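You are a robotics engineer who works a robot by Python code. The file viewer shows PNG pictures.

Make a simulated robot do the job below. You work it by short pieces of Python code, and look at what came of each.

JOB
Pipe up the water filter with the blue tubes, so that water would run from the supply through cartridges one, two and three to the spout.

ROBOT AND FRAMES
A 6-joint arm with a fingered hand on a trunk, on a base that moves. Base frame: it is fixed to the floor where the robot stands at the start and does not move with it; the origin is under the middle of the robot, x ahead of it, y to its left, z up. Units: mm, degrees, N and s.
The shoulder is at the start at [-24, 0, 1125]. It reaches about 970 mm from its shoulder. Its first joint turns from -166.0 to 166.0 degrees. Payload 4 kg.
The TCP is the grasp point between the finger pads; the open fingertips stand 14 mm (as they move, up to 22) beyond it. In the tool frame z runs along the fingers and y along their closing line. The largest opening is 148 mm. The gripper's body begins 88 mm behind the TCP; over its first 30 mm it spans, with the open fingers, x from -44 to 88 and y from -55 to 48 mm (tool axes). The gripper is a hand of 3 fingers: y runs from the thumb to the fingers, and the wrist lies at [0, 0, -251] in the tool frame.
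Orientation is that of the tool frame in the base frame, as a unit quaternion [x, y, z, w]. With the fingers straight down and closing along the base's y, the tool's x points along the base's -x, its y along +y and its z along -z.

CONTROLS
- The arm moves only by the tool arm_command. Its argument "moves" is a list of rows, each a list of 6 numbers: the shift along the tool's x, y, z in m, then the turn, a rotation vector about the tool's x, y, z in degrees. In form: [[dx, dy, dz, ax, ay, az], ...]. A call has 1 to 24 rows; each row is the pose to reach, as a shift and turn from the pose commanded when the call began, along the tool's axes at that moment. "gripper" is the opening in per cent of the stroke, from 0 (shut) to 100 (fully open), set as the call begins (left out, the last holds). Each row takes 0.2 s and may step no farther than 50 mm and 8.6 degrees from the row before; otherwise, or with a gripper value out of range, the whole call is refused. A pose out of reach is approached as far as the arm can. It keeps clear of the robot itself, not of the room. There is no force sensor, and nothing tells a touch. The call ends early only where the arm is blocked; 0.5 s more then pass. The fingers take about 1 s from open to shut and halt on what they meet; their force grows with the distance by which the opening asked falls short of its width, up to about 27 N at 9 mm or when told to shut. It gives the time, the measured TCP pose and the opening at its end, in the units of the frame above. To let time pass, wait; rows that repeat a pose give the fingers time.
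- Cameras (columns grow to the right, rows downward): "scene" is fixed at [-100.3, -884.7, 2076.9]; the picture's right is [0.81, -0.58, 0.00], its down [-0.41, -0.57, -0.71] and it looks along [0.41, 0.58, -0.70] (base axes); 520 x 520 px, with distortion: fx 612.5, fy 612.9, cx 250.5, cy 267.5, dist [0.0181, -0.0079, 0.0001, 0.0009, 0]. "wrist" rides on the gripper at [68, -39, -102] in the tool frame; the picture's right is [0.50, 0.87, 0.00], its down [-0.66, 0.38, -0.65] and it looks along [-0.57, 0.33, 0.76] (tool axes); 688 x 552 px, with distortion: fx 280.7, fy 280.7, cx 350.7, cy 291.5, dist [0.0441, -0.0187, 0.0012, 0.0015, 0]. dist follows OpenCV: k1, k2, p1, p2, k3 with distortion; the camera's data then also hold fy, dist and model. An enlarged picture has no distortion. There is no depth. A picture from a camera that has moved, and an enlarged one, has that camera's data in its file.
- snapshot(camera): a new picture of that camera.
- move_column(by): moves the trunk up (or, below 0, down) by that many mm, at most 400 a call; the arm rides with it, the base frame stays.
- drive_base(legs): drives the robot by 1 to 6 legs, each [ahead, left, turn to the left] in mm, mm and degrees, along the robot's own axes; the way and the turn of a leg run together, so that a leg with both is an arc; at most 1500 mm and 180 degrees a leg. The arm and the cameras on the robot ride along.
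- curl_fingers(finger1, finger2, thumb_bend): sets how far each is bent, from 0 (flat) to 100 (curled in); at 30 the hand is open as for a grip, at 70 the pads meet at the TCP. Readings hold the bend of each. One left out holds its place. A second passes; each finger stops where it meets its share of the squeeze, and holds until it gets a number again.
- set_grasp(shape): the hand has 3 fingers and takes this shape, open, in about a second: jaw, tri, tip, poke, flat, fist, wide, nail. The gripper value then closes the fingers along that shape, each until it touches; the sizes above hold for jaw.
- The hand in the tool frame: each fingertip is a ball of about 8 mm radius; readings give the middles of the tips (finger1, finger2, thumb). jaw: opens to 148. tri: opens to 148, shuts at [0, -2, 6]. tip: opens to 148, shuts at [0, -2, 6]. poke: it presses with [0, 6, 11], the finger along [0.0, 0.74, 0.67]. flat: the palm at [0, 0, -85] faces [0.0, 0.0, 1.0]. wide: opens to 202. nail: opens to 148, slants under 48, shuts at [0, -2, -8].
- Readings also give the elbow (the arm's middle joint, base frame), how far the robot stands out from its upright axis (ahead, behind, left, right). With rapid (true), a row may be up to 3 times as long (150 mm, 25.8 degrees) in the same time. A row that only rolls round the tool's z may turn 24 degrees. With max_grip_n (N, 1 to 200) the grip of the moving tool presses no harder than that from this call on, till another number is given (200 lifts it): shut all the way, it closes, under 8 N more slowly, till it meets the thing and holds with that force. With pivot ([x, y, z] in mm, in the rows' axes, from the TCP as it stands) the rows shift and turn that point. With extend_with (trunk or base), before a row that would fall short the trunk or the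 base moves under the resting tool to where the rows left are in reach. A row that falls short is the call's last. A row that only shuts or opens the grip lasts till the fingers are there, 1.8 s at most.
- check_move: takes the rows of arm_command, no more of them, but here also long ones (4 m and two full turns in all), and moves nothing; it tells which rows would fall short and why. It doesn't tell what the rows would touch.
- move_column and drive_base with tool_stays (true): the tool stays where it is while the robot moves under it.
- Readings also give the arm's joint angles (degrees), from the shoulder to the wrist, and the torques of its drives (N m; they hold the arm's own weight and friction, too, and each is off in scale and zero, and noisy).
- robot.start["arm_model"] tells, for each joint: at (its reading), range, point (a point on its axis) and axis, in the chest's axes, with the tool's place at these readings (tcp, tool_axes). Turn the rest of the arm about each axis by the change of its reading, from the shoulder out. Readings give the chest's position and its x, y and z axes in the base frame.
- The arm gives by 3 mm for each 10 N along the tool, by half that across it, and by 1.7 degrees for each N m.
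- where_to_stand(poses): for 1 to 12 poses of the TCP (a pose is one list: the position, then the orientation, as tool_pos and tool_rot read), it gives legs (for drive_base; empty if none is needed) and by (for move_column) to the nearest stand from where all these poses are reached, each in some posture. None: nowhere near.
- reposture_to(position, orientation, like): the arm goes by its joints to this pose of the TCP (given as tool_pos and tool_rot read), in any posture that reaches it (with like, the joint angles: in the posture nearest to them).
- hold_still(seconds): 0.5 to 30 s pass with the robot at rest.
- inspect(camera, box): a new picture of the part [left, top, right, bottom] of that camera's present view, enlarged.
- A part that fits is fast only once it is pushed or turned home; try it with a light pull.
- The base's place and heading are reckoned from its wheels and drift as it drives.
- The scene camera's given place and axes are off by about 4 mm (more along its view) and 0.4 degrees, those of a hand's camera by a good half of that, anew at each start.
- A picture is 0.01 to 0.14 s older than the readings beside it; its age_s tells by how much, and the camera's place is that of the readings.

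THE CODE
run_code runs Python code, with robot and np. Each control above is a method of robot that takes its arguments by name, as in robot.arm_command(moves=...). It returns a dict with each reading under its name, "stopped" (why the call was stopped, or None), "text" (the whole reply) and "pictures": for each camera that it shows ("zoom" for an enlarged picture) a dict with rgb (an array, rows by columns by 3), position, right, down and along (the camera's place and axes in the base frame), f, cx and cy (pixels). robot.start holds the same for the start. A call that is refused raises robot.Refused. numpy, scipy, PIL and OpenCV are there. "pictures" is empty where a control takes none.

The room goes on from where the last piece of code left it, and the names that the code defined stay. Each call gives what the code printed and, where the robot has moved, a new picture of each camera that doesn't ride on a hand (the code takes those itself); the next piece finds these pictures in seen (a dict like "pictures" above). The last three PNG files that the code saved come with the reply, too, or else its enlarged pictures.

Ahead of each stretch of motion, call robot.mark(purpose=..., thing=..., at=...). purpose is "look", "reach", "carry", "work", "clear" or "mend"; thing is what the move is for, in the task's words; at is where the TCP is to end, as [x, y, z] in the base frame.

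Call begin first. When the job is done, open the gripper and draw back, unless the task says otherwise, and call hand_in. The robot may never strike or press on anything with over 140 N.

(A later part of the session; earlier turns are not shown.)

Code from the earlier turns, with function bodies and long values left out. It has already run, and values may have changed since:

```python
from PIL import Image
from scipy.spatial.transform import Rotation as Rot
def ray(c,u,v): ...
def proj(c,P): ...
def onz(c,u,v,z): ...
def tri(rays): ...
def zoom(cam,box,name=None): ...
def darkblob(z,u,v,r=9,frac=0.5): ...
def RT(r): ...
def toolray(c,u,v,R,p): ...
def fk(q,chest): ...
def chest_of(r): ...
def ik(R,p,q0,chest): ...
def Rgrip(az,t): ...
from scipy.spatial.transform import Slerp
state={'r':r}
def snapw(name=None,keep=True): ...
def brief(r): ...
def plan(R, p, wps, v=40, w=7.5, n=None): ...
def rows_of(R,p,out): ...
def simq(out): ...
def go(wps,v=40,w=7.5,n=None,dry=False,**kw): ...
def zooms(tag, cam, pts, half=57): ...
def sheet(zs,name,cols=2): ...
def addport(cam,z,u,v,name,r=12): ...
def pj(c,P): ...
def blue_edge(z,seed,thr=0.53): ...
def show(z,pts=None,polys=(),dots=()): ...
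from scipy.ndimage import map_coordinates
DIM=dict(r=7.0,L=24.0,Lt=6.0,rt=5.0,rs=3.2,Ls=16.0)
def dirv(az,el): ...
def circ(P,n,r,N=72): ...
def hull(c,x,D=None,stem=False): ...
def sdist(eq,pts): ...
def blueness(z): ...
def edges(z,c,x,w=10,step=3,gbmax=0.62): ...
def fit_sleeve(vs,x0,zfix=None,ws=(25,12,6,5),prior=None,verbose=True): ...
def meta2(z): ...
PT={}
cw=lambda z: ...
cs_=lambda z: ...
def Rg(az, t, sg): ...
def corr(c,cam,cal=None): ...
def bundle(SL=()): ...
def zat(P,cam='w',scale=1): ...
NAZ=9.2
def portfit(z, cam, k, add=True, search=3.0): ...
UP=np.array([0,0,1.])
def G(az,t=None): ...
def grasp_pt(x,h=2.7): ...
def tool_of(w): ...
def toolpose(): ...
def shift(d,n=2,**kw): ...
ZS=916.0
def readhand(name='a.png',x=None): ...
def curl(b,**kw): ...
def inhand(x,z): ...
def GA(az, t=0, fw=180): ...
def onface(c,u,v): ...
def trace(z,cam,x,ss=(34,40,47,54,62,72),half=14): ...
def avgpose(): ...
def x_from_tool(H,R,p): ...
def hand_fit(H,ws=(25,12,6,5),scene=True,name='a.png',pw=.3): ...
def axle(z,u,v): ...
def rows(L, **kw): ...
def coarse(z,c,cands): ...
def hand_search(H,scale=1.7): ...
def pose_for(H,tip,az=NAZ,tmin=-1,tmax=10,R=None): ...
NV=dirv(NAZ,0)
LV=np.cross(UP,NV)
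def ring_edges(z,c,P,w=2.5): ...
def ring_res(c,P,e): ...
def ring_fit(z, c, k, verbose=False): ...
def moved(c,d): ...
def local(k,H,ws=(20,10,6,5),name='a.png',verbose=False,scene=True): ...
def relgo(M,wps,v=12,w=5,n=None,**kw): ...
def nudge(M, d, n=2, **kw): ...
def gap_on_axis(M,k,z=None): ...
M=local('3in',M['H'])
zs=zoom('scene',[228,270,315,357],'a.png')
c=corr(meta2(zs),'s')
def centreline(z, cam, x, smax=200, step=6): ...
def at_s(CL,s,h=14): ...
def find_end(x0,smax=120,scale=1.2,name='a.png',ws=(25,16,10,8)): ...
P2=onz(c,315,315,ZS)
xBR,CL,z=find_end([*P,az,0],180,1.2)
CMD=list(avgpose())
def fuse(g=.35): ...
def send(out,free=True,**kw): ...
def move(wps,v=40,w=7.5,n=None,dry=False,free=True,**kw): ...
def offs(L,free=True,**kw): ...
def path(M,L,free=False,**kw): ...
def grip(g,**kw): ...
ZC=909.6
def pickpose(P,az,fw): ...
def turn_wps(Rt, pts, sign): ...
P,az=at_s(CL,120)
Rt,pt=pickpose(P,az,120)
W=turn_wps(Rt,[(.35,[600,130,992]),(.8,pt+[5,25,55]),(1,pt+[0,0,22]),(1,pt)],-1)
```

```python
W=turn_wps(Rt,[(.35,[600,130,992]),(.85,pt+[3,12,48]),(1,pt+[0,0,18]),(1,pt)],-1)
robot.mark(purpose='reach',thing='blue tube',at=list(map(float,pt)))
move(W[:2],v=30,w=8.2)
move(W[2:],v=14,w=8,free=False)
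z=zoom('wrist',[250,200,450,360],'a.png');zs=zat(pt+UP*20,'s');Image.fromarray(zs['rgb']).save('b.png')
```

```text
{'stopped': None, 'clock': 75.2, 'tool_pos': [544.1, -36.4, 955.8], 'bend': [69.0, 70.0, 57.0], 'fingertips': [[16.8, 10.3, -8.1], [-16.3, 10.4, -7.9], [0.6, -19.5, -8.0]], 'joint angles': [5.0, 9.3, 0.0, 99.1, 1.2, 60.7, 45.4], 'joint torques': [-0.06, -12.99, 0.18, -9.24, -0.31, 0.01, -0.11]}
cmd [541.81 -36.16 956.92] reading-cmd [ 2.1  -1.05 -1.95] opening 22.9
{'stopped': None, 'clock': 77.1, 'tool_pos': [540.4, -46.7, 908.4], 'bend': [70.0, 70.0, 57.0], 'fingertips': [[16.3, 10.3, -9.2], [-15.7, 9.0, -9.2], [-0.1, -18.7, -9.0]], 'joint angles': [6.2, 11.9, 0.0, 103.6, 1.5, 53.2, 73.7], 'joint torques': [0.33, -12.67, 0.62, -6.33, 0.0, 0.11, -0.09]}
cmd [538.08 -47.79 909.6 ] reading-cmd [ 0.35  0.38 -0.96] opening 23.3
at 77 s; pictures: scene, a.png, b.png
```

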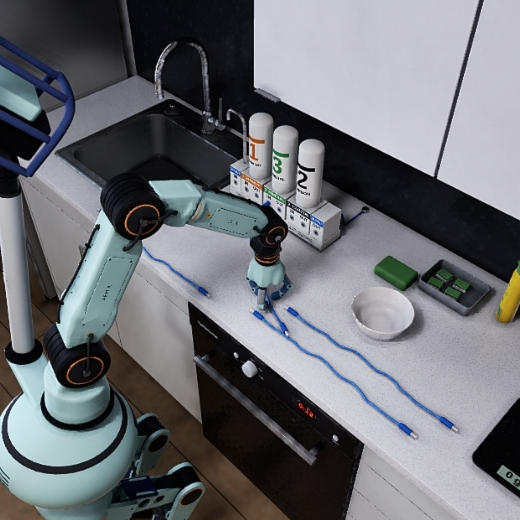

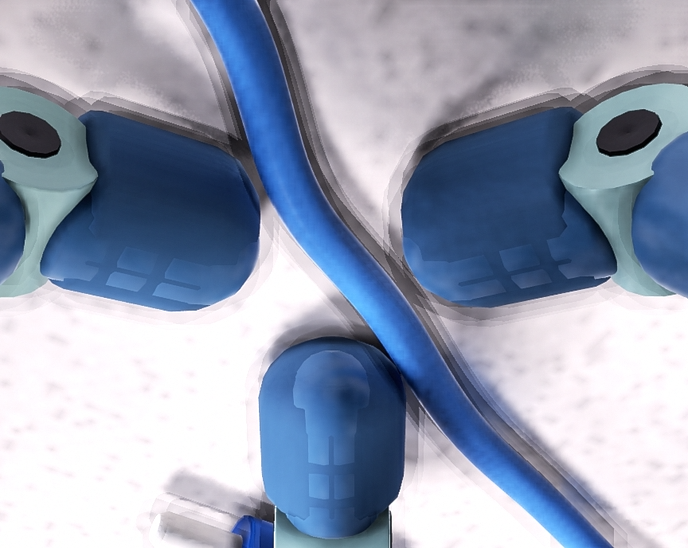

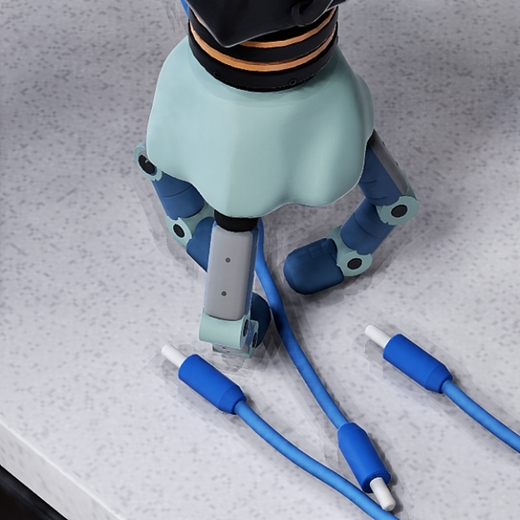

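```python
grip(0,max_grip_n=5)
R2,p2=pickpose([541,42,0],-98,120)
robot.mark(purpose='carry',thing='blue tube',at=list(map(float,p2)))
move([(CMD[0],CMD[1]+[1,4,8]),(R2,p2+[0,-4,8]),(R2,p2+[0,0,3.5])],v=20,free=False)
z=zoom('wrist',[250,200,450,360],'a.png');zs2=zoom('scene',[200,200,340,340],'b.png')
```

```text
{'stopped': None, 'clock': 77.8, 'tool_pos': [539.4, -46.8, 909.6], 'bend': [72.0, 73.0, 61.0], 'fingertips': [[11.4, 7.3, -8.5], [-10.6, 6.1, -8.3], [0.3, -13.7, -7.9]], 'joint angles': [6.2, 11.8, 0.0, 103.6, 1.5, 53.2, 73.7], 'joint torques': [0.73, -11.57, 0.04, -5.66, -0.3, 0.24, 0.02]}
cmd [538.08 -47.79 909.6 ] reading-cmd [0.42 0.22 0.14] opening 9.5
{'stopped': None, 'clock': 79.6, 'tool_pos': [536.9, 46.3, 912.2], 'bend': [72.0, 74.0, 63.0], 'fingertips': [[10.8, 6.3, -6.9], [-8.1, 4.1, -8.0], [0.4, -8.3, -8.5]], 'joint angles': [-5.6, 11.4, 0.0, 104.0, -1.3, 53.4, 74.6], 'joint torques': [0.35, -13.21, 0.1, -8.06, 0.05, -0.26, -0.08]}
cmd [537.04  42.56 913.1 ] reading-cmd [-0.5   1.98 -1.32] opening 3.3
at 80 s; pictures: scene, a.png, b.png
```

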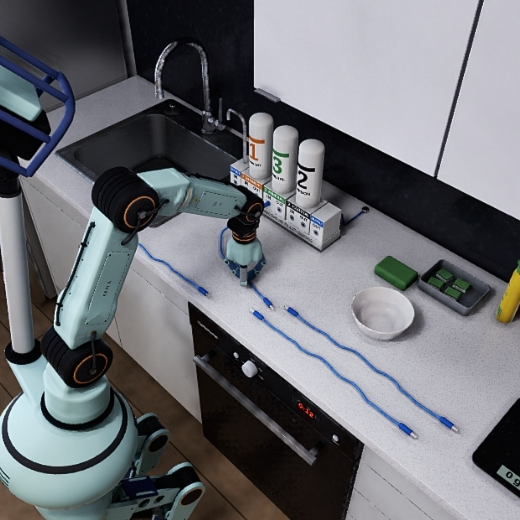

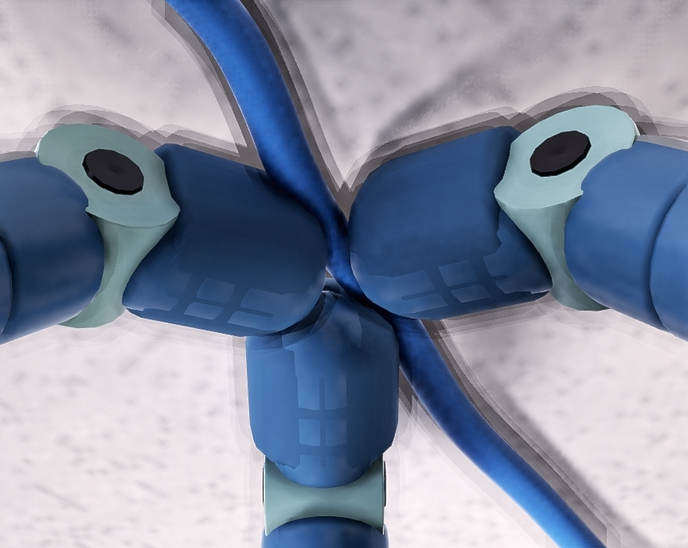

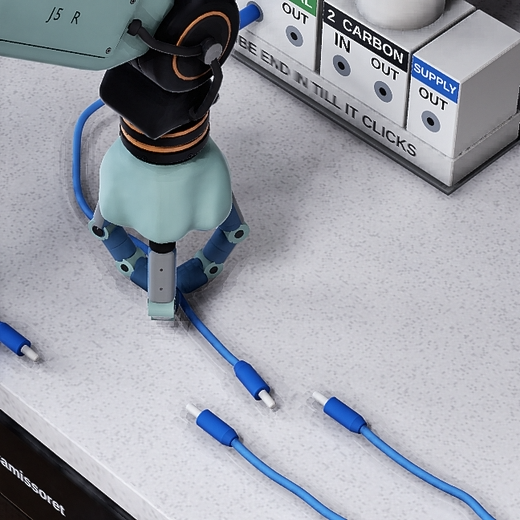

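```python
c=corr(meta2(zs2),'s');P=onz(c,264,391,ZS);P2=onz(c,240,365,ZS);az=np.degrees(np.arctan2(*(P-P2)[[1,0]]))
xBR,CL,z=find_end([*P,az,0],90,1.0,'c.png');SG=63
P,az=at_s(CL,SG);print(P,az)
Rt,pt=pickpose(P,az,120)
robot.mark(purpose='reach',thing='blue tube',at=list(map(float,pt)))
out=[(CMD[0],CMD[1].copy())]*2+plan(*CMD,[(CMD[0],CMD[1]+[0,-3,8]),(Rt,pt+[0,4,11]),(Rt,pt+[0,0,8])],v=20)
send(out,gripper=15)
xBR,CL,z=find_end(xBR,70,1.0,'c.png')
zw=zat(xBR[:3]-30*dirv(xBR[3],0),scale=1.8);xw,E,im=fit_sleeve([('w',zw)],xBR,zfix=ZS,ws=(25,12,6,5));CLw=centreline(zw,'w',xw,80)
R,p=toolpose();print('tube in tool',[(s,(R.T@(at_s(CLw,s,2)[0]-p)).round(1)) for s in (0,45,63,75)],at_s(CLw,63,12))
sheet([show(zw,None,[hull(cw(zw),xw)[0]],pj(cw(zw),CLw[1]))],'a.png',1)
```

```text
sleeve [530.82 -76.12 916.   -93.77  -0.  ] [(98, 0.28, -0.0)]
[533.06 -13.32 914.27] -93.4141192474016
{'stopped': None, 'clock': 82.3, 'tool_pos': [530.4, -15.2, 916.3], 'bend': [69.0, 69.0, 57.0], 'fingertips': [[17.7, 9.6, -8.3], [-16.2, 10.4, -8.6], [-0.1, -19.1, -7.9]], 'joint angles': [2.2, 9.9, 0.0, 105.3, 0.6, 53.6, 61.1], 'joint torques': [-0.42, -12.6, 0.31, -8.57, -0.25, -0.02, -0.04]}
cmd [529.32 -14.03 917.04] reading-cmd [ 0.7  -2.7  -1.61] opening 22.4
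sleeve [530.82 -76.12 916.   -93.77  -0.  ] []
sleeve [530.82 -76.12 916.   -93.77  -0.  ] []
tube in tool [(0, array([-24.9,  53.8,  -0.3])), (45, array([-8.5, 25.7, -0.3])), (63, array([-8.5, 25.7, -0.3])), (75, array([-8.5, 25.7, -0.3]))] (array([532.99, -43.19, 916.  ]), np.float64(0.0))
at 82 s; pictures: scene, c.png, a.png
```

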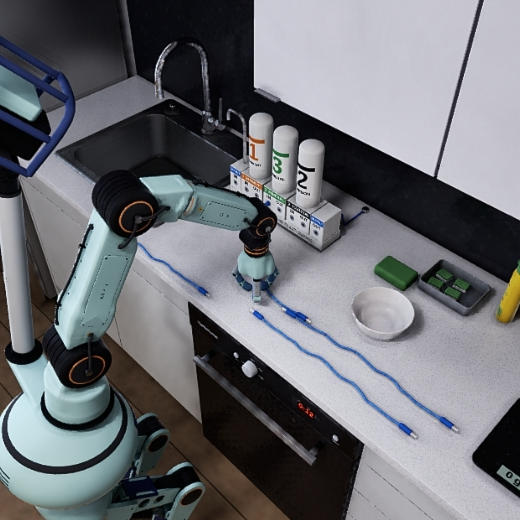

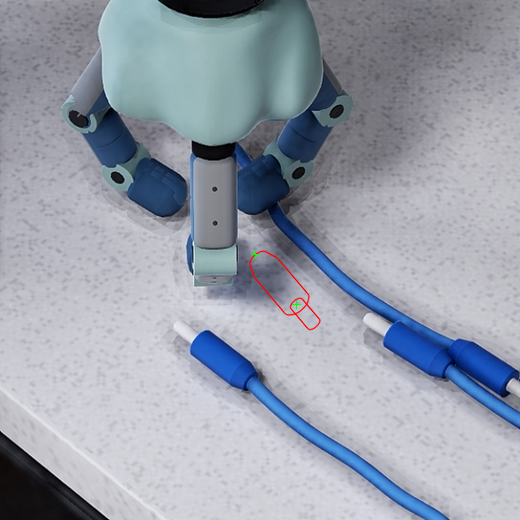

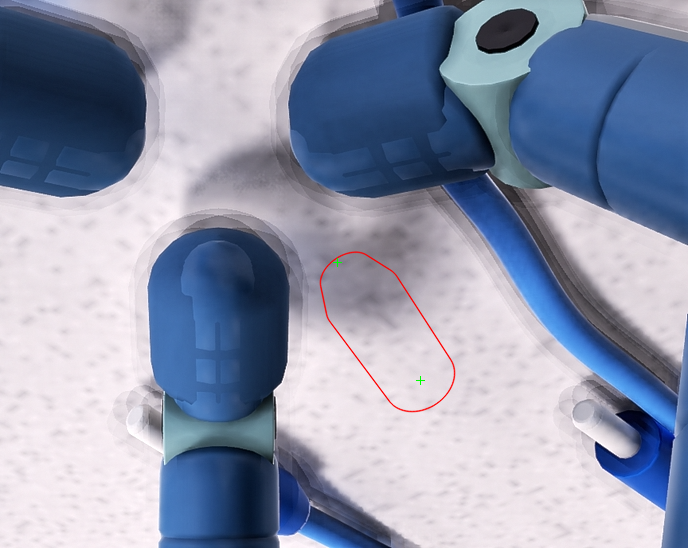

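```python
zs2=zoom('scene',[205,190,365,350],'b.png');zs3=zoom('scene',[245,265,332,352],'a.png');w=snapw('c.png',False)
```

```text
at 82 s; pictures: b.png, a.png, c.png
```

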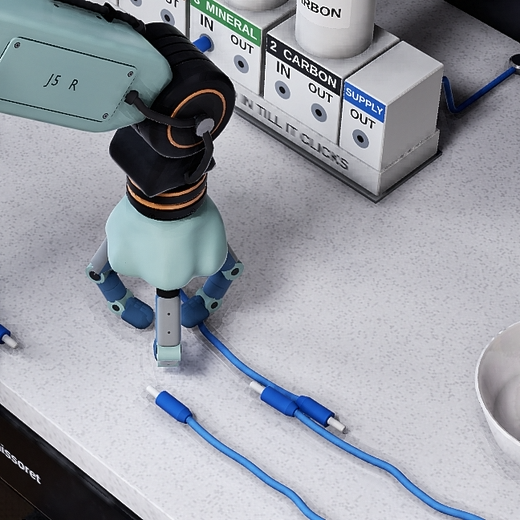

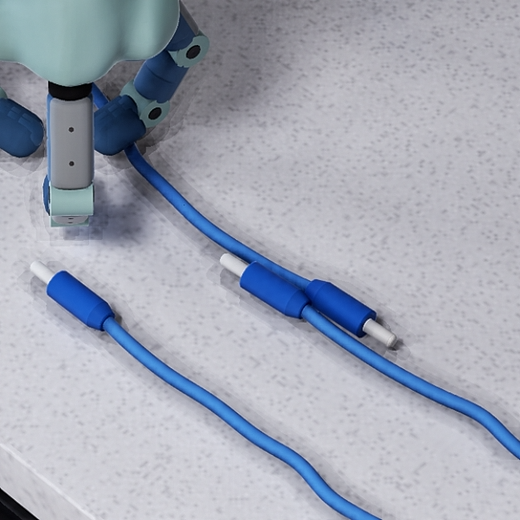

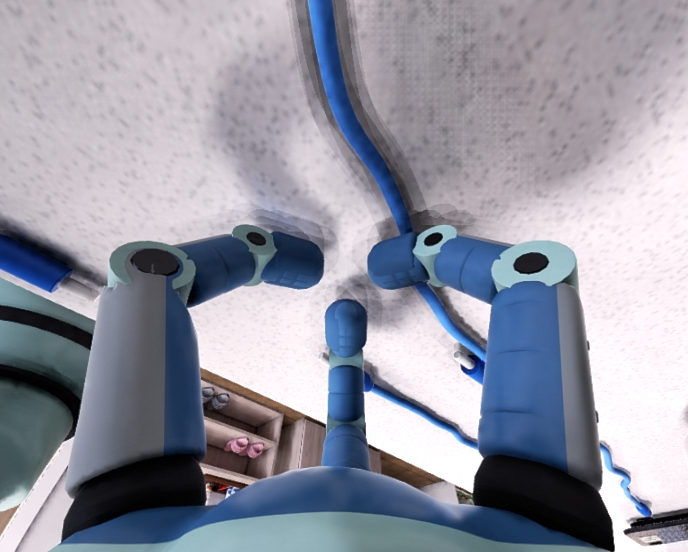

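```python
c=corr(meta2(zs3),'s');P=onz(c,368,324,ZS);P2=onz(c,312,291,ZS);az=np.degrees(np.arctan2(*(P-P2)[[1,0]]))
xBR,E,im=fit_sleeve([('s',zs3)],[*P,az,0],zfix=ZS,ws=(10,8))
P=onz(c,244,269,ZS);P2=onz(c,303,305,ZS);xDL,E,im2=fit_sleeve([('s',zs3)],[*P,np.degrees(np.arctan2(*(P-P2)[[1,0]])),0],zfix=ZS,ws=(10,8))
tb=np.array([onz(c,u,v,913) for u,v in [(308,288),(260,263),(222,238),(190,212),(160,183),(133,153)]]);print(tb)
wc=corr(meta2(w),'w');tw=np.array([onz(wc,u,v,913) for u,v in [(458,343),(440,317),(425,293),(403,225),(392,190),(368,155),(345,118),(330,75),(322,20)]]);print(tw)
```

```text
sleeve [ 576.68 -163.19  916.    -77.13   -0.  ] [(78, 0.41, 0.07)]
sleeve [ 553.56 -112.64  916.    103.56    0.  ] [(64, 0.2, 0.03)]
[[ 570.92 -131.58  913.  ]
 [ 563.03 -108.88  913.  ]
 [ 558.51  -88.36  913.  ]
 [ 556.37  -68.59  913.  ]
 [ 555.96  -47.65  913.  ]
 [ 556.95  -26.67  913.  ]]
[[555.14 -94.28 913.  ]
 [554.73 -68.03 913.  ]
 [555.04 -47.82 913.  ]
 [562.57  -8.45 913.  ]
 [565.54   6.8  913.  ]
 [564.28  22.15 913.  ]
 [563.75  35.53 913.  ]
 [566.08  46.82 913.  ]
 [571.07  57.25 913.  ]]
at 82 s; pictures: none, as the robot has not moved
```

```python
robot.mark(purpose='mend',thing='blue tube',at=[612,-112,911])
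h=ZC+2.5
move([(GA(-93,0,120),[545,-25,ZC+13]),(GA(-92,0,120),[552,-32,ZC+8]),(GA(-92,0,120),[553,-34,h]),(GA(-94,0,120),[592,-50,h]),(GA(-100,0,120),[613,-88,h]),(GA(-102,0,120),[615,-110,h])],v=14,free=False)
zs3=zoom('scene',[255,255,342,342],'a.png');zw=zoom('wrist',[270,210,490,386],'b.png')
```

```text
{'stopped': None, 'clock': 85.4, 'tool_pos': [616.0, -109.6, 911.0], 'bend': [70.0, 69.0, 57.0], 'fingertips': [[17.1, 8.6, -8.1], [-16.2, 10.4, -8.6], [-0.1, -19.1, -7.9]], 'joint angles': [12.1, 23.6, 0.0, 83.9, 2.8, 61.4, 58.6], 'joint torques': [0.46, -17.33, 0.37, -8.65, -0.34, 0.07, 0.02]}
cmd [ 615.  -110.   912.1] reading-cmd [ 0.25  0.18 -1.  ] opening 22.7
at 85 s; pictures: scene, a.png, b.png
```

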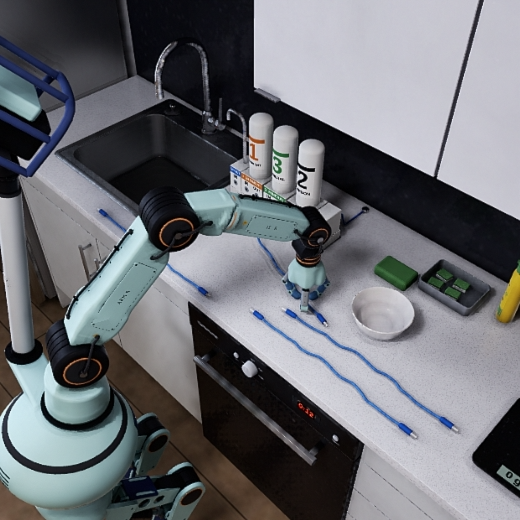

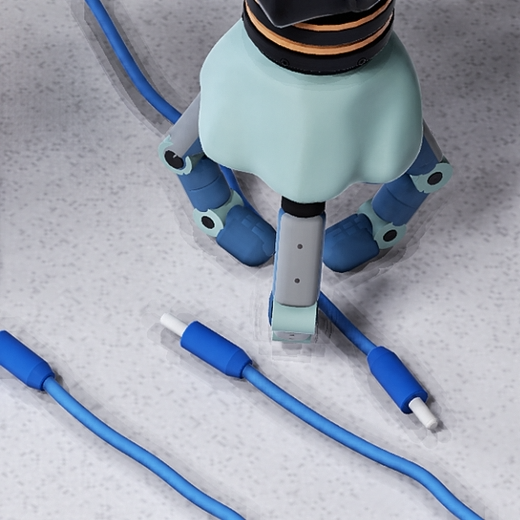

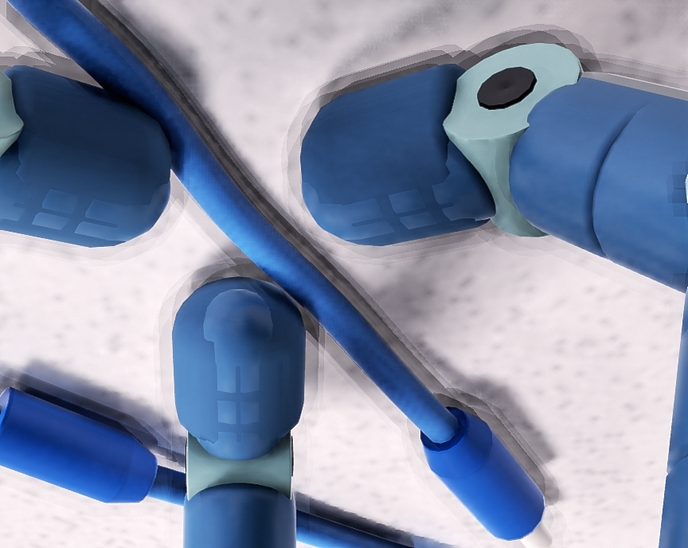

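```python
c=corr(meta2(zs3),'s');P=onz(c,414,402,ZS);P2=onz(c,377,355,ZS);az=np.degrees(np.arctan2(*(P-P2)[[1,0]]))
xBR,E,im=fit_sleeve([('s',zs3)],[*P,az,0],zfix=ZS,ws=(10,8))
z=zat(xBR[:3]-12*dirv(xBR[3],0));xw,E,im=fit_sleeve([('w',z)],xBR,zfix=ZS,ws=(25,12,6,5))
R,p=toolpose();print('front from TCP',np.linalg.norm((xw[:3]-p)[:2]),np.linalg.norm((xBR[:3]-CMD[1])[:2]),xw[:3]-p)
```

```text
sleeve [ 606.73 -196.54  916.    -96.98   -0.  ] [(103, 0.3, 0.11)]
sleeve [ 606.85 -198.17  916.03  -97.      1.42] [(168, 0.57, 0.45)]
front from TCP 88.46483208141952 86.93093101258896 [ -7.65 -88.13   4.82]
at 85 s; pictures: 502_zoom.png
```

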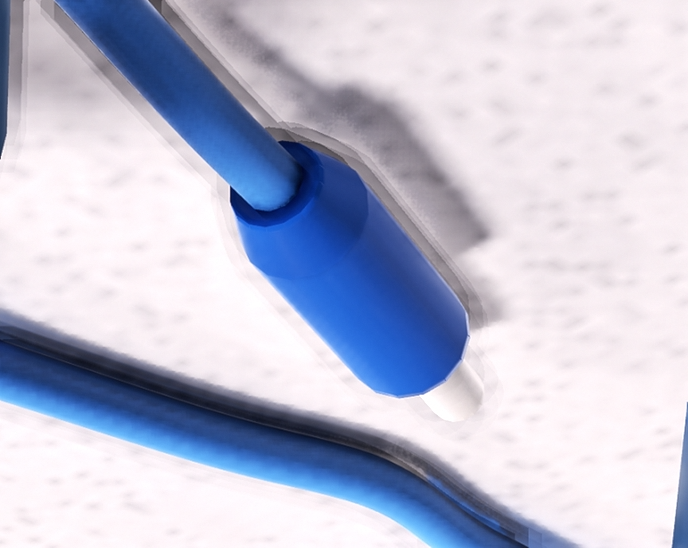

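```python
pt=CMD[1]+24*dirv(-97,0)+[3,0,0];pt[2]=ZC+.7
robot.mark(purpose='reach',thing='blue tube',at=list(map(float,pt)))
move([(GA(-98,0,120),pt+[0,4,1.8]),(GA(-98,0,120),pt)],v=12,free=False)
z=zat(xBR[:3]-12*dirv(xBR[3],0));xw,E,im=fit_sleeve([('w',z)],xBR+[3,0,0,0,0],zfix=ZS,ws=(40,25,12,6,5))
R,p=toolpose();print('front from TCP',np.linalg.norm((xw[:3]-p)[:2]),R.T@(xw[:3]-p))
zw=zoom('wrist',[270,210,490,386],'b.png')
```

```text
{'stopped': None, 'clock': 86.7, 'tool_pos': [616.4, -132.3, 909.8], 'bend': [70.0, 69.0, 57.0], 'fingertips': [[17.1, 8.6, -8.1], [-16.2, 10.4, -8.6], [-0.1, -19.1, -7.9]], 'joint angles': [14.7, 24.5, 0.0, 82.6, 3.4, 61.8, 52.1], 'joint torques': [1.09, -17.1, 0.68, -8.47, -0.23, -0.14, -0.02]}
cmd [ 615.08 -133.82  910.3 ] reading-cmd [ 0.74  1.01 -0.46] opening 22.7
sleeve [ 609.73 -196.54  916.    -96.98   -0.  ] []
front from TCP 63.44475238039677 [-28.83  56.5   -6.3 ]
at 87 s; pictures: scene, b.png
```

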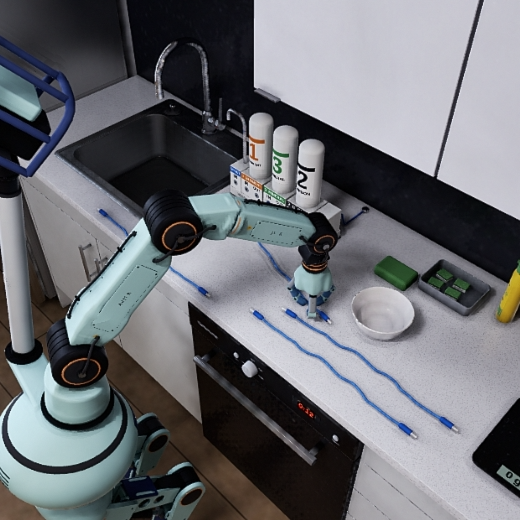

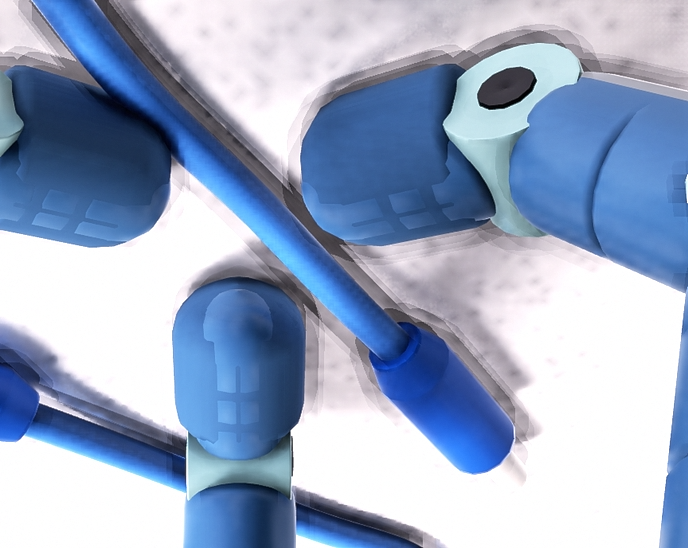

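```python
def counter_search(x0,cam='w',rng=16,daz=24,scale=1.7):
    x0=np.array(x0,float);z=zat(x0[:3]-12*dirv(x0[3],0),cam,scale if cam=='w' else 1);c=corr(meta2(z),cam)
    cands=[x0+[dx,dy,0,da,0] for dx in np.arange(-rng,rng+1,rng/5) for dy in np.arange(-rng,rng+1,rng/5) for da in np.linspace(-daz,daz,7)]
    x1,sc=coarse(z,c,cands);z=zat(x1[:3]-12*dirv(x1[3],0),cam)
    x,E,im=fit_sleeve([(cam,z)],x1,zfix=ZS,ws=(25,12,6,5) if cam=='w' else (16,10,8));return x,im[0]
xw,im=counter_search([612,-196,ZS,-90,0]);R,p=toolpose();print('front from TCP',np.linalg.norm((xw[:3]-p)[:2]),R.T@(xw[:3]-p));sheet([im],'a.png',1)
```

```text
sleeve [ 619.89 -196.03  916.68  -91.14    1.66] [(224, 0.76, 0.36)]
front from TCP 62.87457286546433 [-19.22  59.85  -6.92]
at 87 s; pictures: a.png
```

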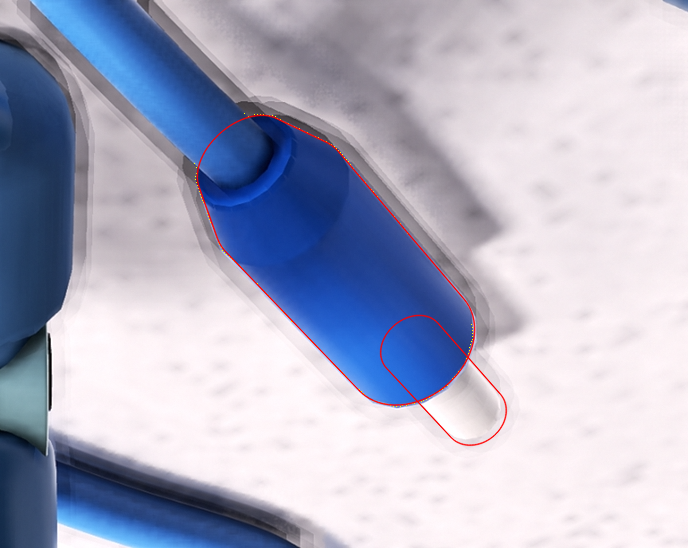

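```python
offs([[0,0,-.6]]*4,False,gripper=0,max_grip_n=5)
robot.mark(purpose='carry',thing='blue tube',at=[665,65,963])
offs([[0,0,3],[0,0,9],[0,0,17],[0,0,25]])
def hand_search(fw,L0=64,scale=1.9):
    R,p=toolpose();sg=1 if fw==180 else -1;o=3.3*dirv(fw+90*sg,0)
    z=zat(R@(o+50*dirv(fw+12*sg,0))+p,scale=scale);c=corr(meta2(z),'w');cands=[]
    for yaw in np.arange(-15,37,3):
        for dr in range(-18,25,3):
            for dl in (-4,0,4):
                n=dirv(fw+sg*yaw,dr);cands.append(x_from_tool((o+n*(L0+dl),n),R,p))
    x1,sc=coarse(z,c,cands);print('coarse',round(sc,2));return R.T@(x1[:3]-p),R.T@dirv(x1[3],x1[4])
zw=zoom('wrist',[270,210,490,386],'b.png')
H=hand_search(120);xf,H,vs=hand_fit(H,ws=(40,25,12,6,5),pw=.1)
```

```text
{'stopped': None, 'clock': 88.1, 'tool_pos': [616.8, -132.9, 911.0], 'bend': [72.0, 73.0, 62.0], 'fingertips': [[10.4, 5.6, -6.5], [-8.1, 4.1, -7.3], [0.0, -11.9, -6.9]], 'joint angles': [14.7, 24.4, 0.0, 82.7, 3.4, 61.8, 52.1], 'joint torques': [0.66, -15.25, 0.31, -6.47, 0.09, -0.02, 0.05]}
cmd [ 615.08 -133.82  909.7 ] reading-cmd [0.99 0.55 0.7 ] opening 3.9
{'stopped': None, 'clock': 89.6, 'tool_pos': [616.2, -132.7, 934.3], 'bend': [73.0, 74.0, 63.0], 'fingertips': [[10.4, 5.6, -6.5], [-9.3, 3.9, -8.1], [-0.4, -8.1, -8.1]], 'joint angles': [14.8, 23.2, 0.0, 80.7, 3.3, 65.1, 52.1], 'joint torques': [1.1, -16.98, 0.24, -8.84, -0.18, -0.11, -0.05]}
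cmd [ 615.38 -133.49  934.29] reading-cmd [ 0.87  0.95 -1.18] opening 2.9
coarse 0.19
sleeve [ 613.2  -196.75  934.58  -96.94   -2.45] [(132, 0.92, 0.01)]
in hand: front [-26.35  58.04  -1.92] tip [-32.68  69.39  -1.39] yaw 119.14935508977331 droop 2.3440071994262497
at 90 s; pictures: scene, b.png, a.png
```

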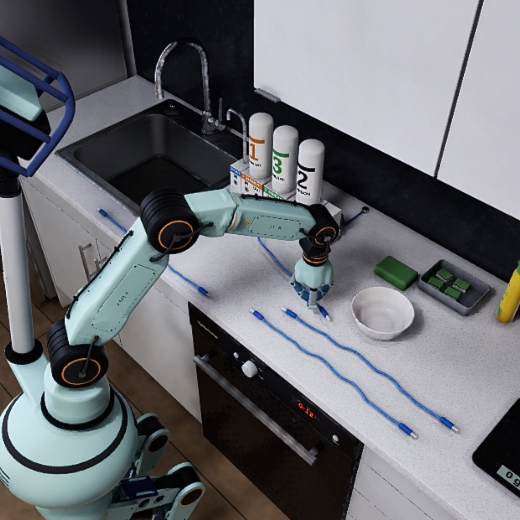

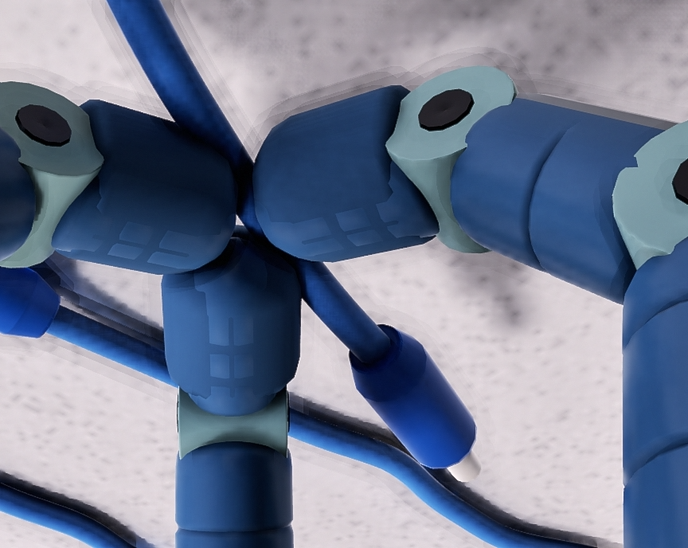

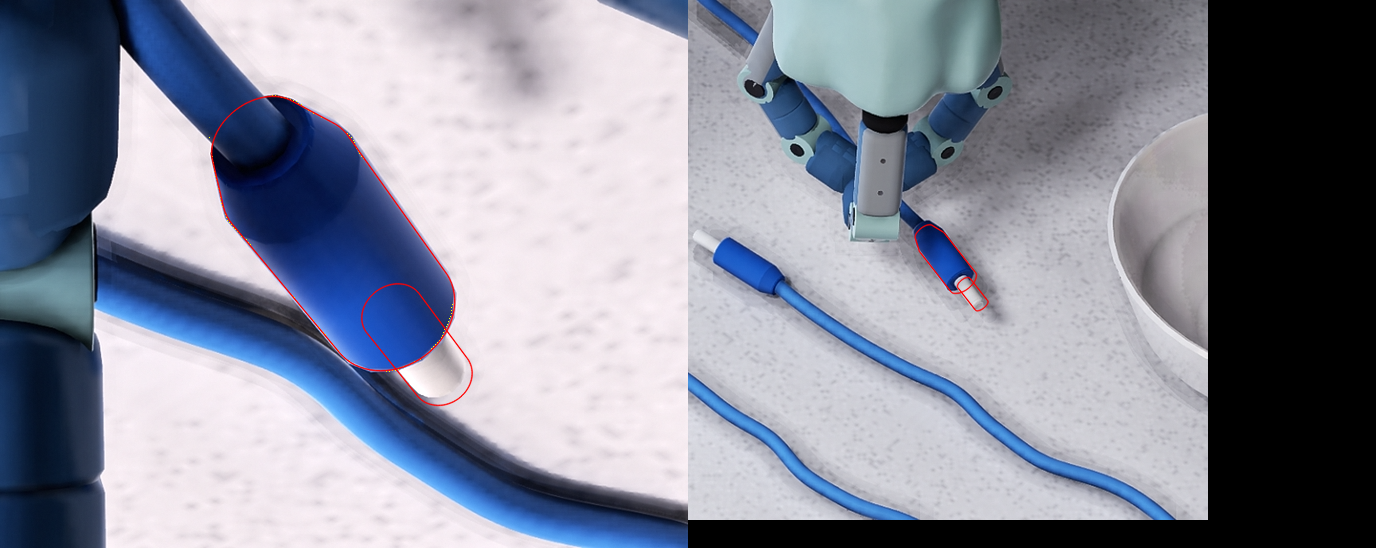

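```python
def Hguess(fw,L,bend=13,dr=1):
    sg=1 if fw==180 else -1;n=dirv(fw+sg*bend,dr);return (3.3*dirv(fw+90*sg,0)+[0,0,-1]+L*n,n)
Hg=Hguess(120,64);Rt,pt=pose_for(Hg,PT['2out']-22*NV);print(pt)
W=turn_wps(Rt,[(.3,[612,-95,972]),(.75,[622,0,980]),(1,pt)],1)
move(W,v=26,w=6.5,dry=True)
robot.mark(purpose='carry',thing='blue tube',at=list(map(float,pt)))
move(W,v=26,w=6.5,gripper=0,max_grip_n=15)
w=snapw('c.png',False)
H=hand_search(120);M=local('2out',H,ws=(40,20,10,6,5))
```

```text
[658.08  59.12 964.19]
17 rows; q min [ -6.  18.   0.  71.  -1.  66. -20.   0.] max [15. 26.  0. 81.  3. 72. 50.  0.] end [ -6.  26.   0.  71.  -1.  72. -20.   0.]
every row is in reach
fingertips at the last pose, as now bent (base frame): [[659.0, 73.0, 971.0], [666.0, 54.0, 972.0], [650.0, 56.0, 972.0]]
{'stopped': None, 'clock': 93.6, 'tool_pos': [659.8, 61.8, 962.3], 'bend': [73.0, 75.0, 63.0], 'fingertips': [[10.2, 5.5, -7.7], [-8.4, 2.0, -9.0], [0.4, -8.3, -8.1]], 'joint angles': [-6.0, 26.1, 0.0, 70.1, -0.8, 71.6, -19.9], 'joint torques': [-1.36, -17.4, 0.45, -9.36, -0.04, 0.0, -0.03]}
cmd [658.64  60.01 963.51] reading-cmd [ 1.62  2.55 -1.94] opening 1.6
coarse 0.5
2out tip (in,left,up) [-22.1  -19.97   0.21] front gap 34.5 yaw -17.6 el 3.7 | cam [ 0.12 -0.09 -0.58] rings ['3out', '2out', 'supply'] edges 172 0
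  in hand [-32.58  56.21  -2.12] yaw 124.5 droop -2.9  TCP to face 97.7
at 94 s; pictures: scene, c.png, a.png
```

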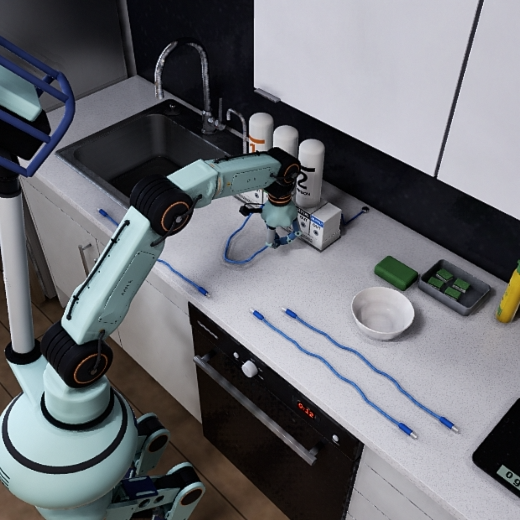

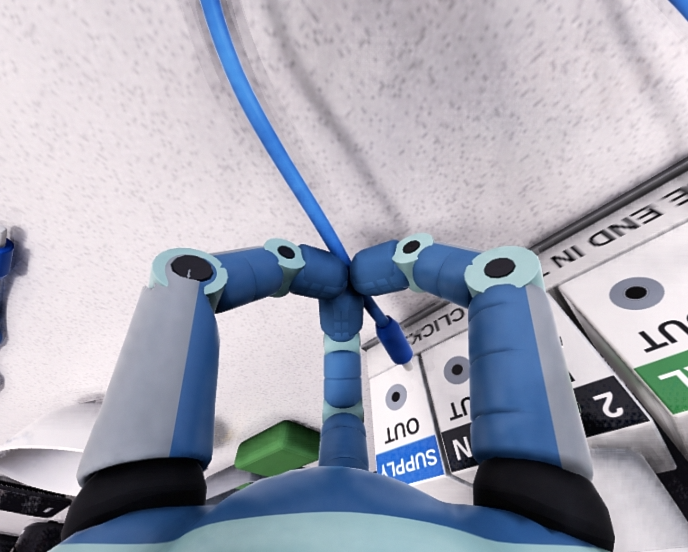

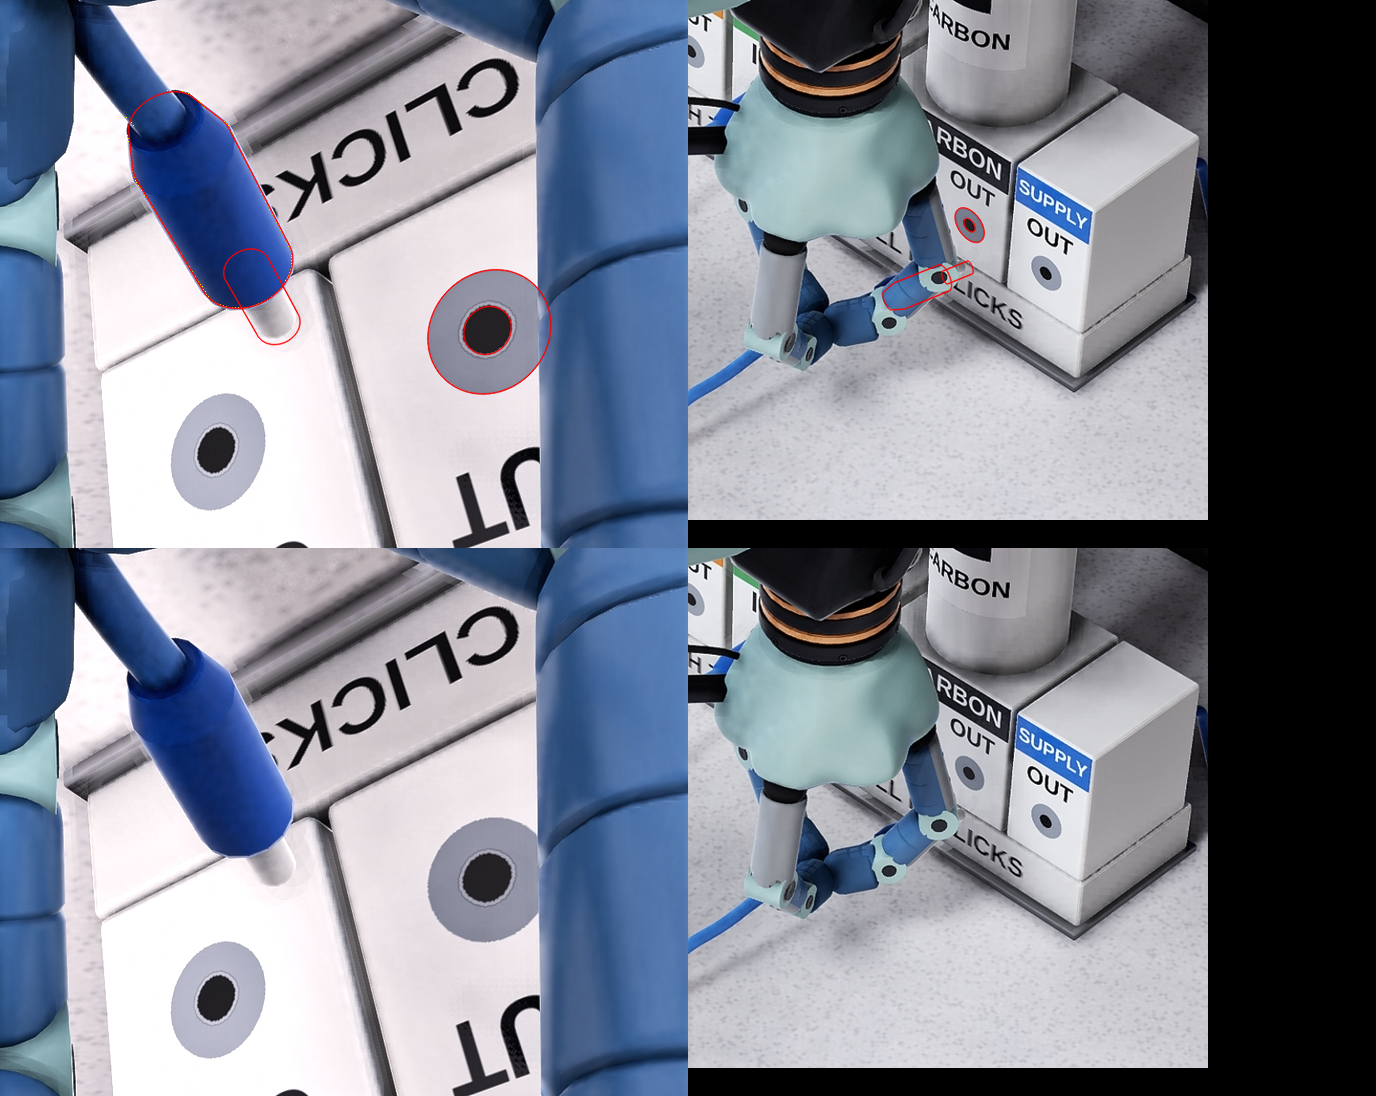

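```python
DIM.update(r=6.33,L=23.75,Lt=5.93,rt=4.4)
def relgo(M,wps,v=12,w=5,n=None,**kw):
    out=plan(M['R'],M['p'],wps,v,w,n);R,p=CMD
    return send([(R@M['R'].T@a,p+R@M['R'].T@(b-M['p'])) for a,b in out],False,**kw)
M=local('2out',M['H'])
relgo(M,[pose_for(M['H'],PT['2out']-4.5*NV,az=NAZ-3,tmin=0)])
M=local('2out',M['H'],ws=(40,20,10,6,5))
```

```text
2out tip (in,left,up) [-23.33 -19.28   1.2 ] front gap 35.7 yaw -17.7 el 3.7 | cam [ 0.12 -0.09 -0.58] rings ['3out', '2out', 'supply'] edges 171 0
  in hand [-31.55  55.26  -3.16] yaw 124.6 droop -2.8  TCP to face 97.7
{'stopped': None, 'clock': 95.0, 'tool_pos': [675.3, 63.6, 963.4], 'bend': [73.0, 75.0, 63.0], 'fingertips': [[8.9, 6.0, -8.0], [-8.4, 2.0, -9.0], [0.4, -8.3, -8.1]], 'joint angles': [-6.4, 29.7, 0.0, 63.8, -1.5, 75.3, -34.1], 'joint torques': [-0.63, -19.06, 0.38, -8.45, -0.26, -0.13, -0.11]}
cmd [675.06  62.52 963.47] reading-cmd [ 0.17  0.79 -0.18] opening 1.6
2out tip (in,left,up) [-5.2  -8.91 -1.26] front gap 18.0 yaw -10.0 el 2.3 | cam [ 0.2   0.34 -1.38] rings ['3out', '2out'] edges 134 0
  in hand [-37.73  51.82  -1.91] yaw 131.7 droop -2.1  TCP to face 81.9
at 95 s; pictures: scene, a.png
```

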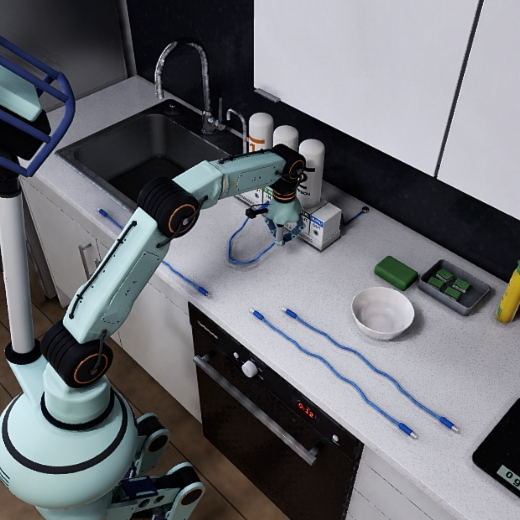

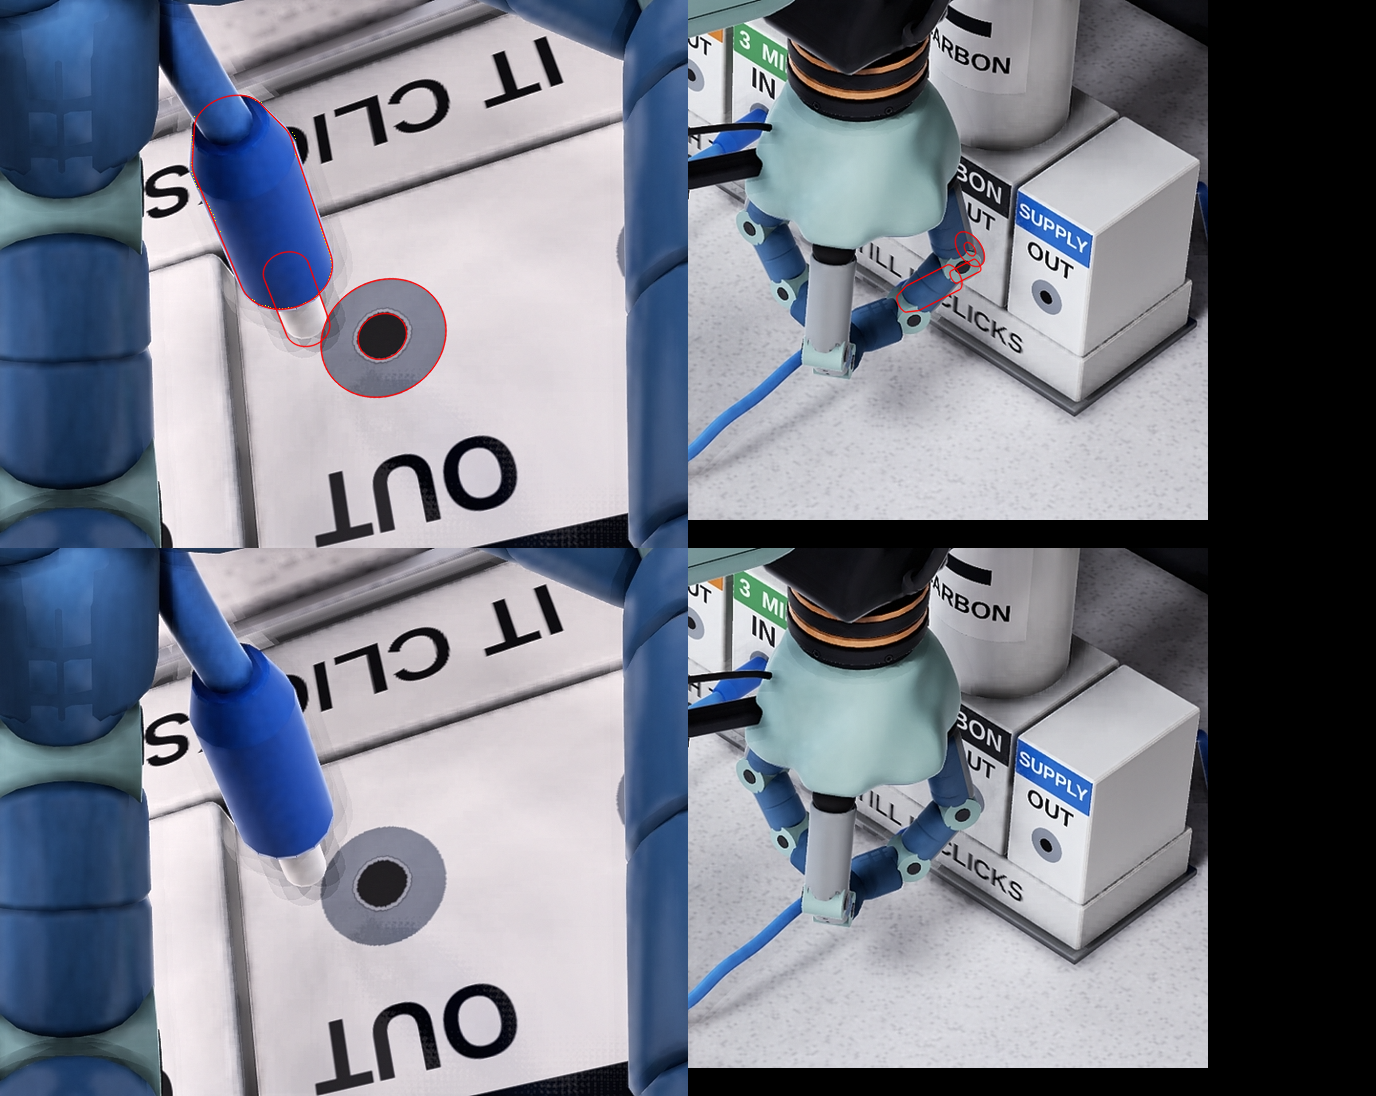

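```python
def nudge(M,d,n=3,**kw): return path(M,[np.array(d)*(i+1)/n for i in range(n)],**kw)
nudge(M,np.array([-2.5,0.3,0])-M['e'])
M=local('2out',M['H'])
```

```text
{'stopped': None, 'clock': 96.4, 'tool_pos': [676.5, 72.5, 963.7], 'bend': [73.0, 76.0, 64.0], 'fingertips': [[8.9, 6.0, -8.0], [-7.4, 1.1, -10.2], [-0.3, -7.9, -8.1]], 'joint angles': [-7.4, 30.1, 0.0, 63.1, -1.8, 75.6, -33.1], 'joint torques': [-0.97, -18.4, 0.01, -9.72, -0.09, 0.0, 0.06]}
cmd [676.25  72.04 964.73] reading-cmd [ 0.18  0.74 -1.35] opening 1.3
2out tip (in,left,up) [-3.92 -0.18 -2.5 ] front gap 16.7 yaw -11.0 el -0.9 | cam [-0.08  0.39 -0.83] rings ['3in', '3out', '2in', '2out'] edges 116 0
  in hand [-37.88  50.36  -0.16] yaw 132.7 droop 1.1  TCP to face 79.4
at 97 s; pictures: scene, a.png
```

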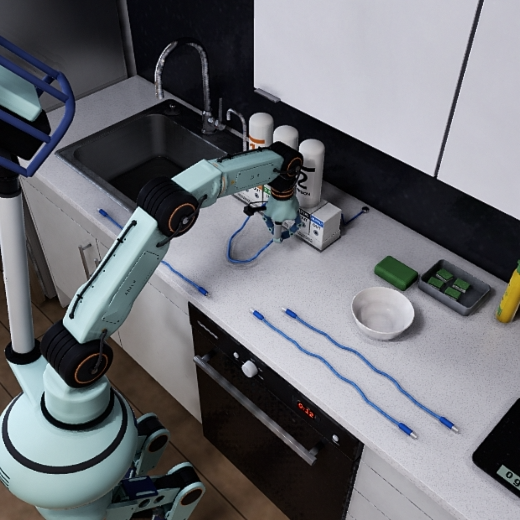

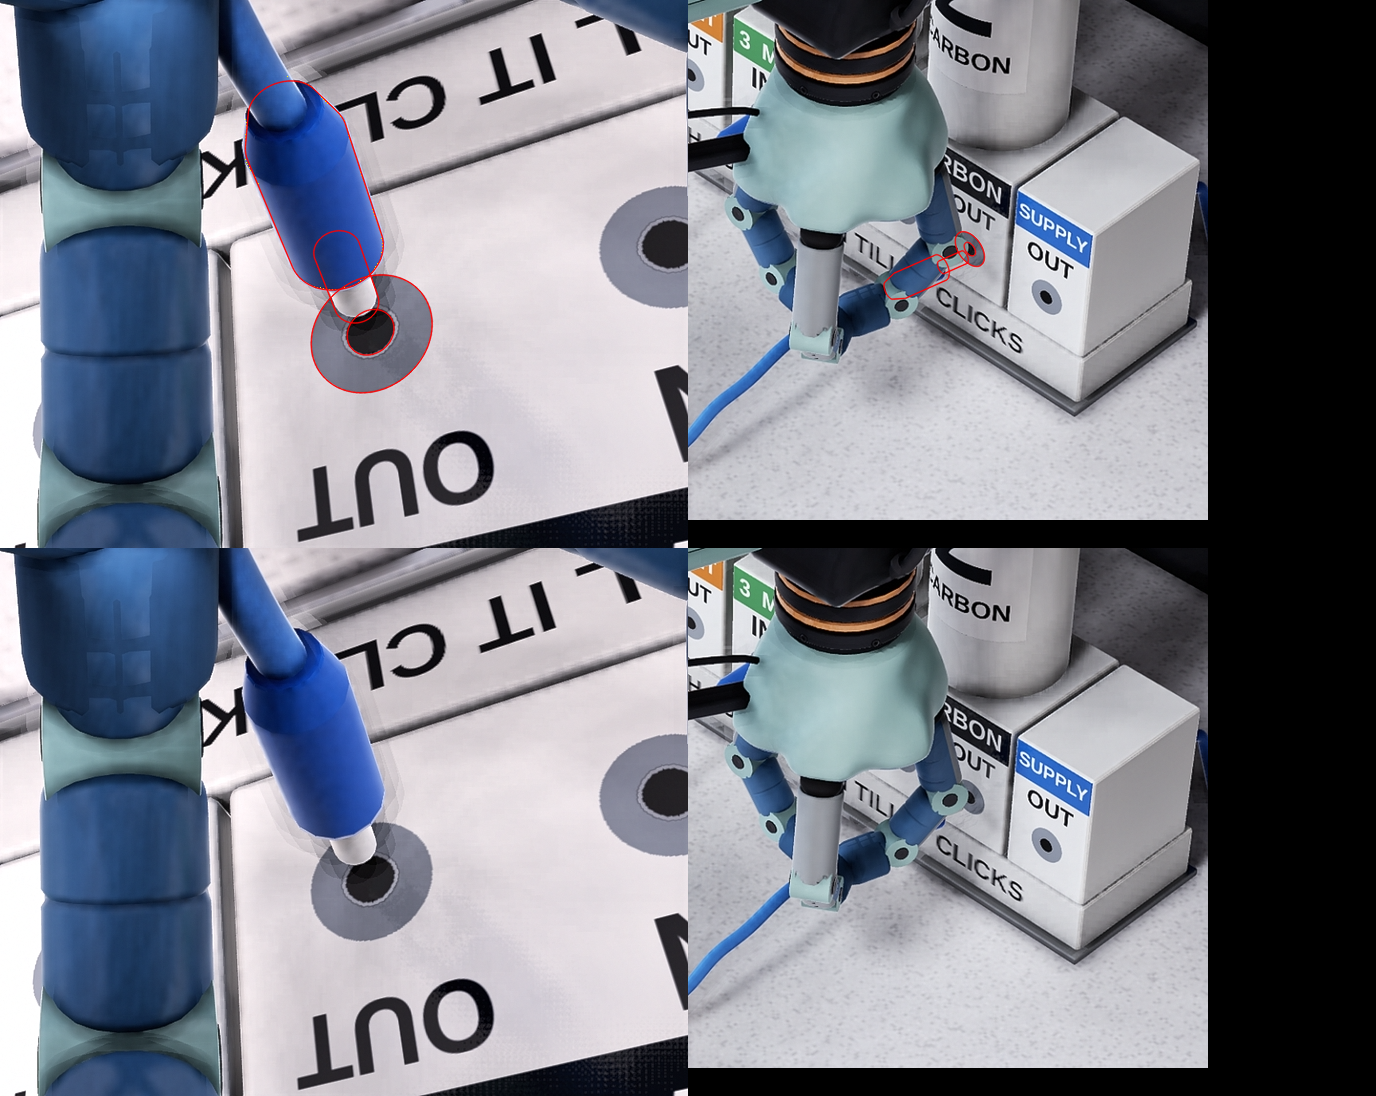

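```python
robot.mark(purpose='work',thing='blue tube',at=list(map(float,M['p']+17*NV-12*LV)))
path(M,[(1,.3,2.8),(2.5,.3,2.8),(5,0,2.8),(7,-.4,2.8)])
M=local('2out',M['H'])
```

```text
{'stopped': None, 'clock': 97.9, 'tool_pos': [682.7, 74.0, 967.2], 'bend': [73.0, 76.0, 64.0], 'fingertips': [[8.9, 6.0, -8.0], [-7.4, 1.1, -10.2], [0.0, -6.7, -8.8]], 'joint angles': [-7.3, 31.1, 0.0, 60.6, -1.7, 77.0, -33.2], 'joint torques': [-0.33, -19.09, 0.37, -9.09, -0.1, -0.1, -0.03]}
cmd [683.22  72.77 967.53] reading-cmd [-0.9   0.32 -0.57] opening 1.2
2out tip (in,left,up) [2.29 0.61 0.08] front gap 10.5 yaw -9.3 el -1.2 | cam [ 0.18  0.96 -1.04] rings ['3in', '3out', '2in', '2out', 'supply'] edges 119 0
  in hand [-36.73  51.54   0.23] yaw 130.9 droop 1.3  TCP to face 73.7
at 98 s; pictures: scene, a.png
```

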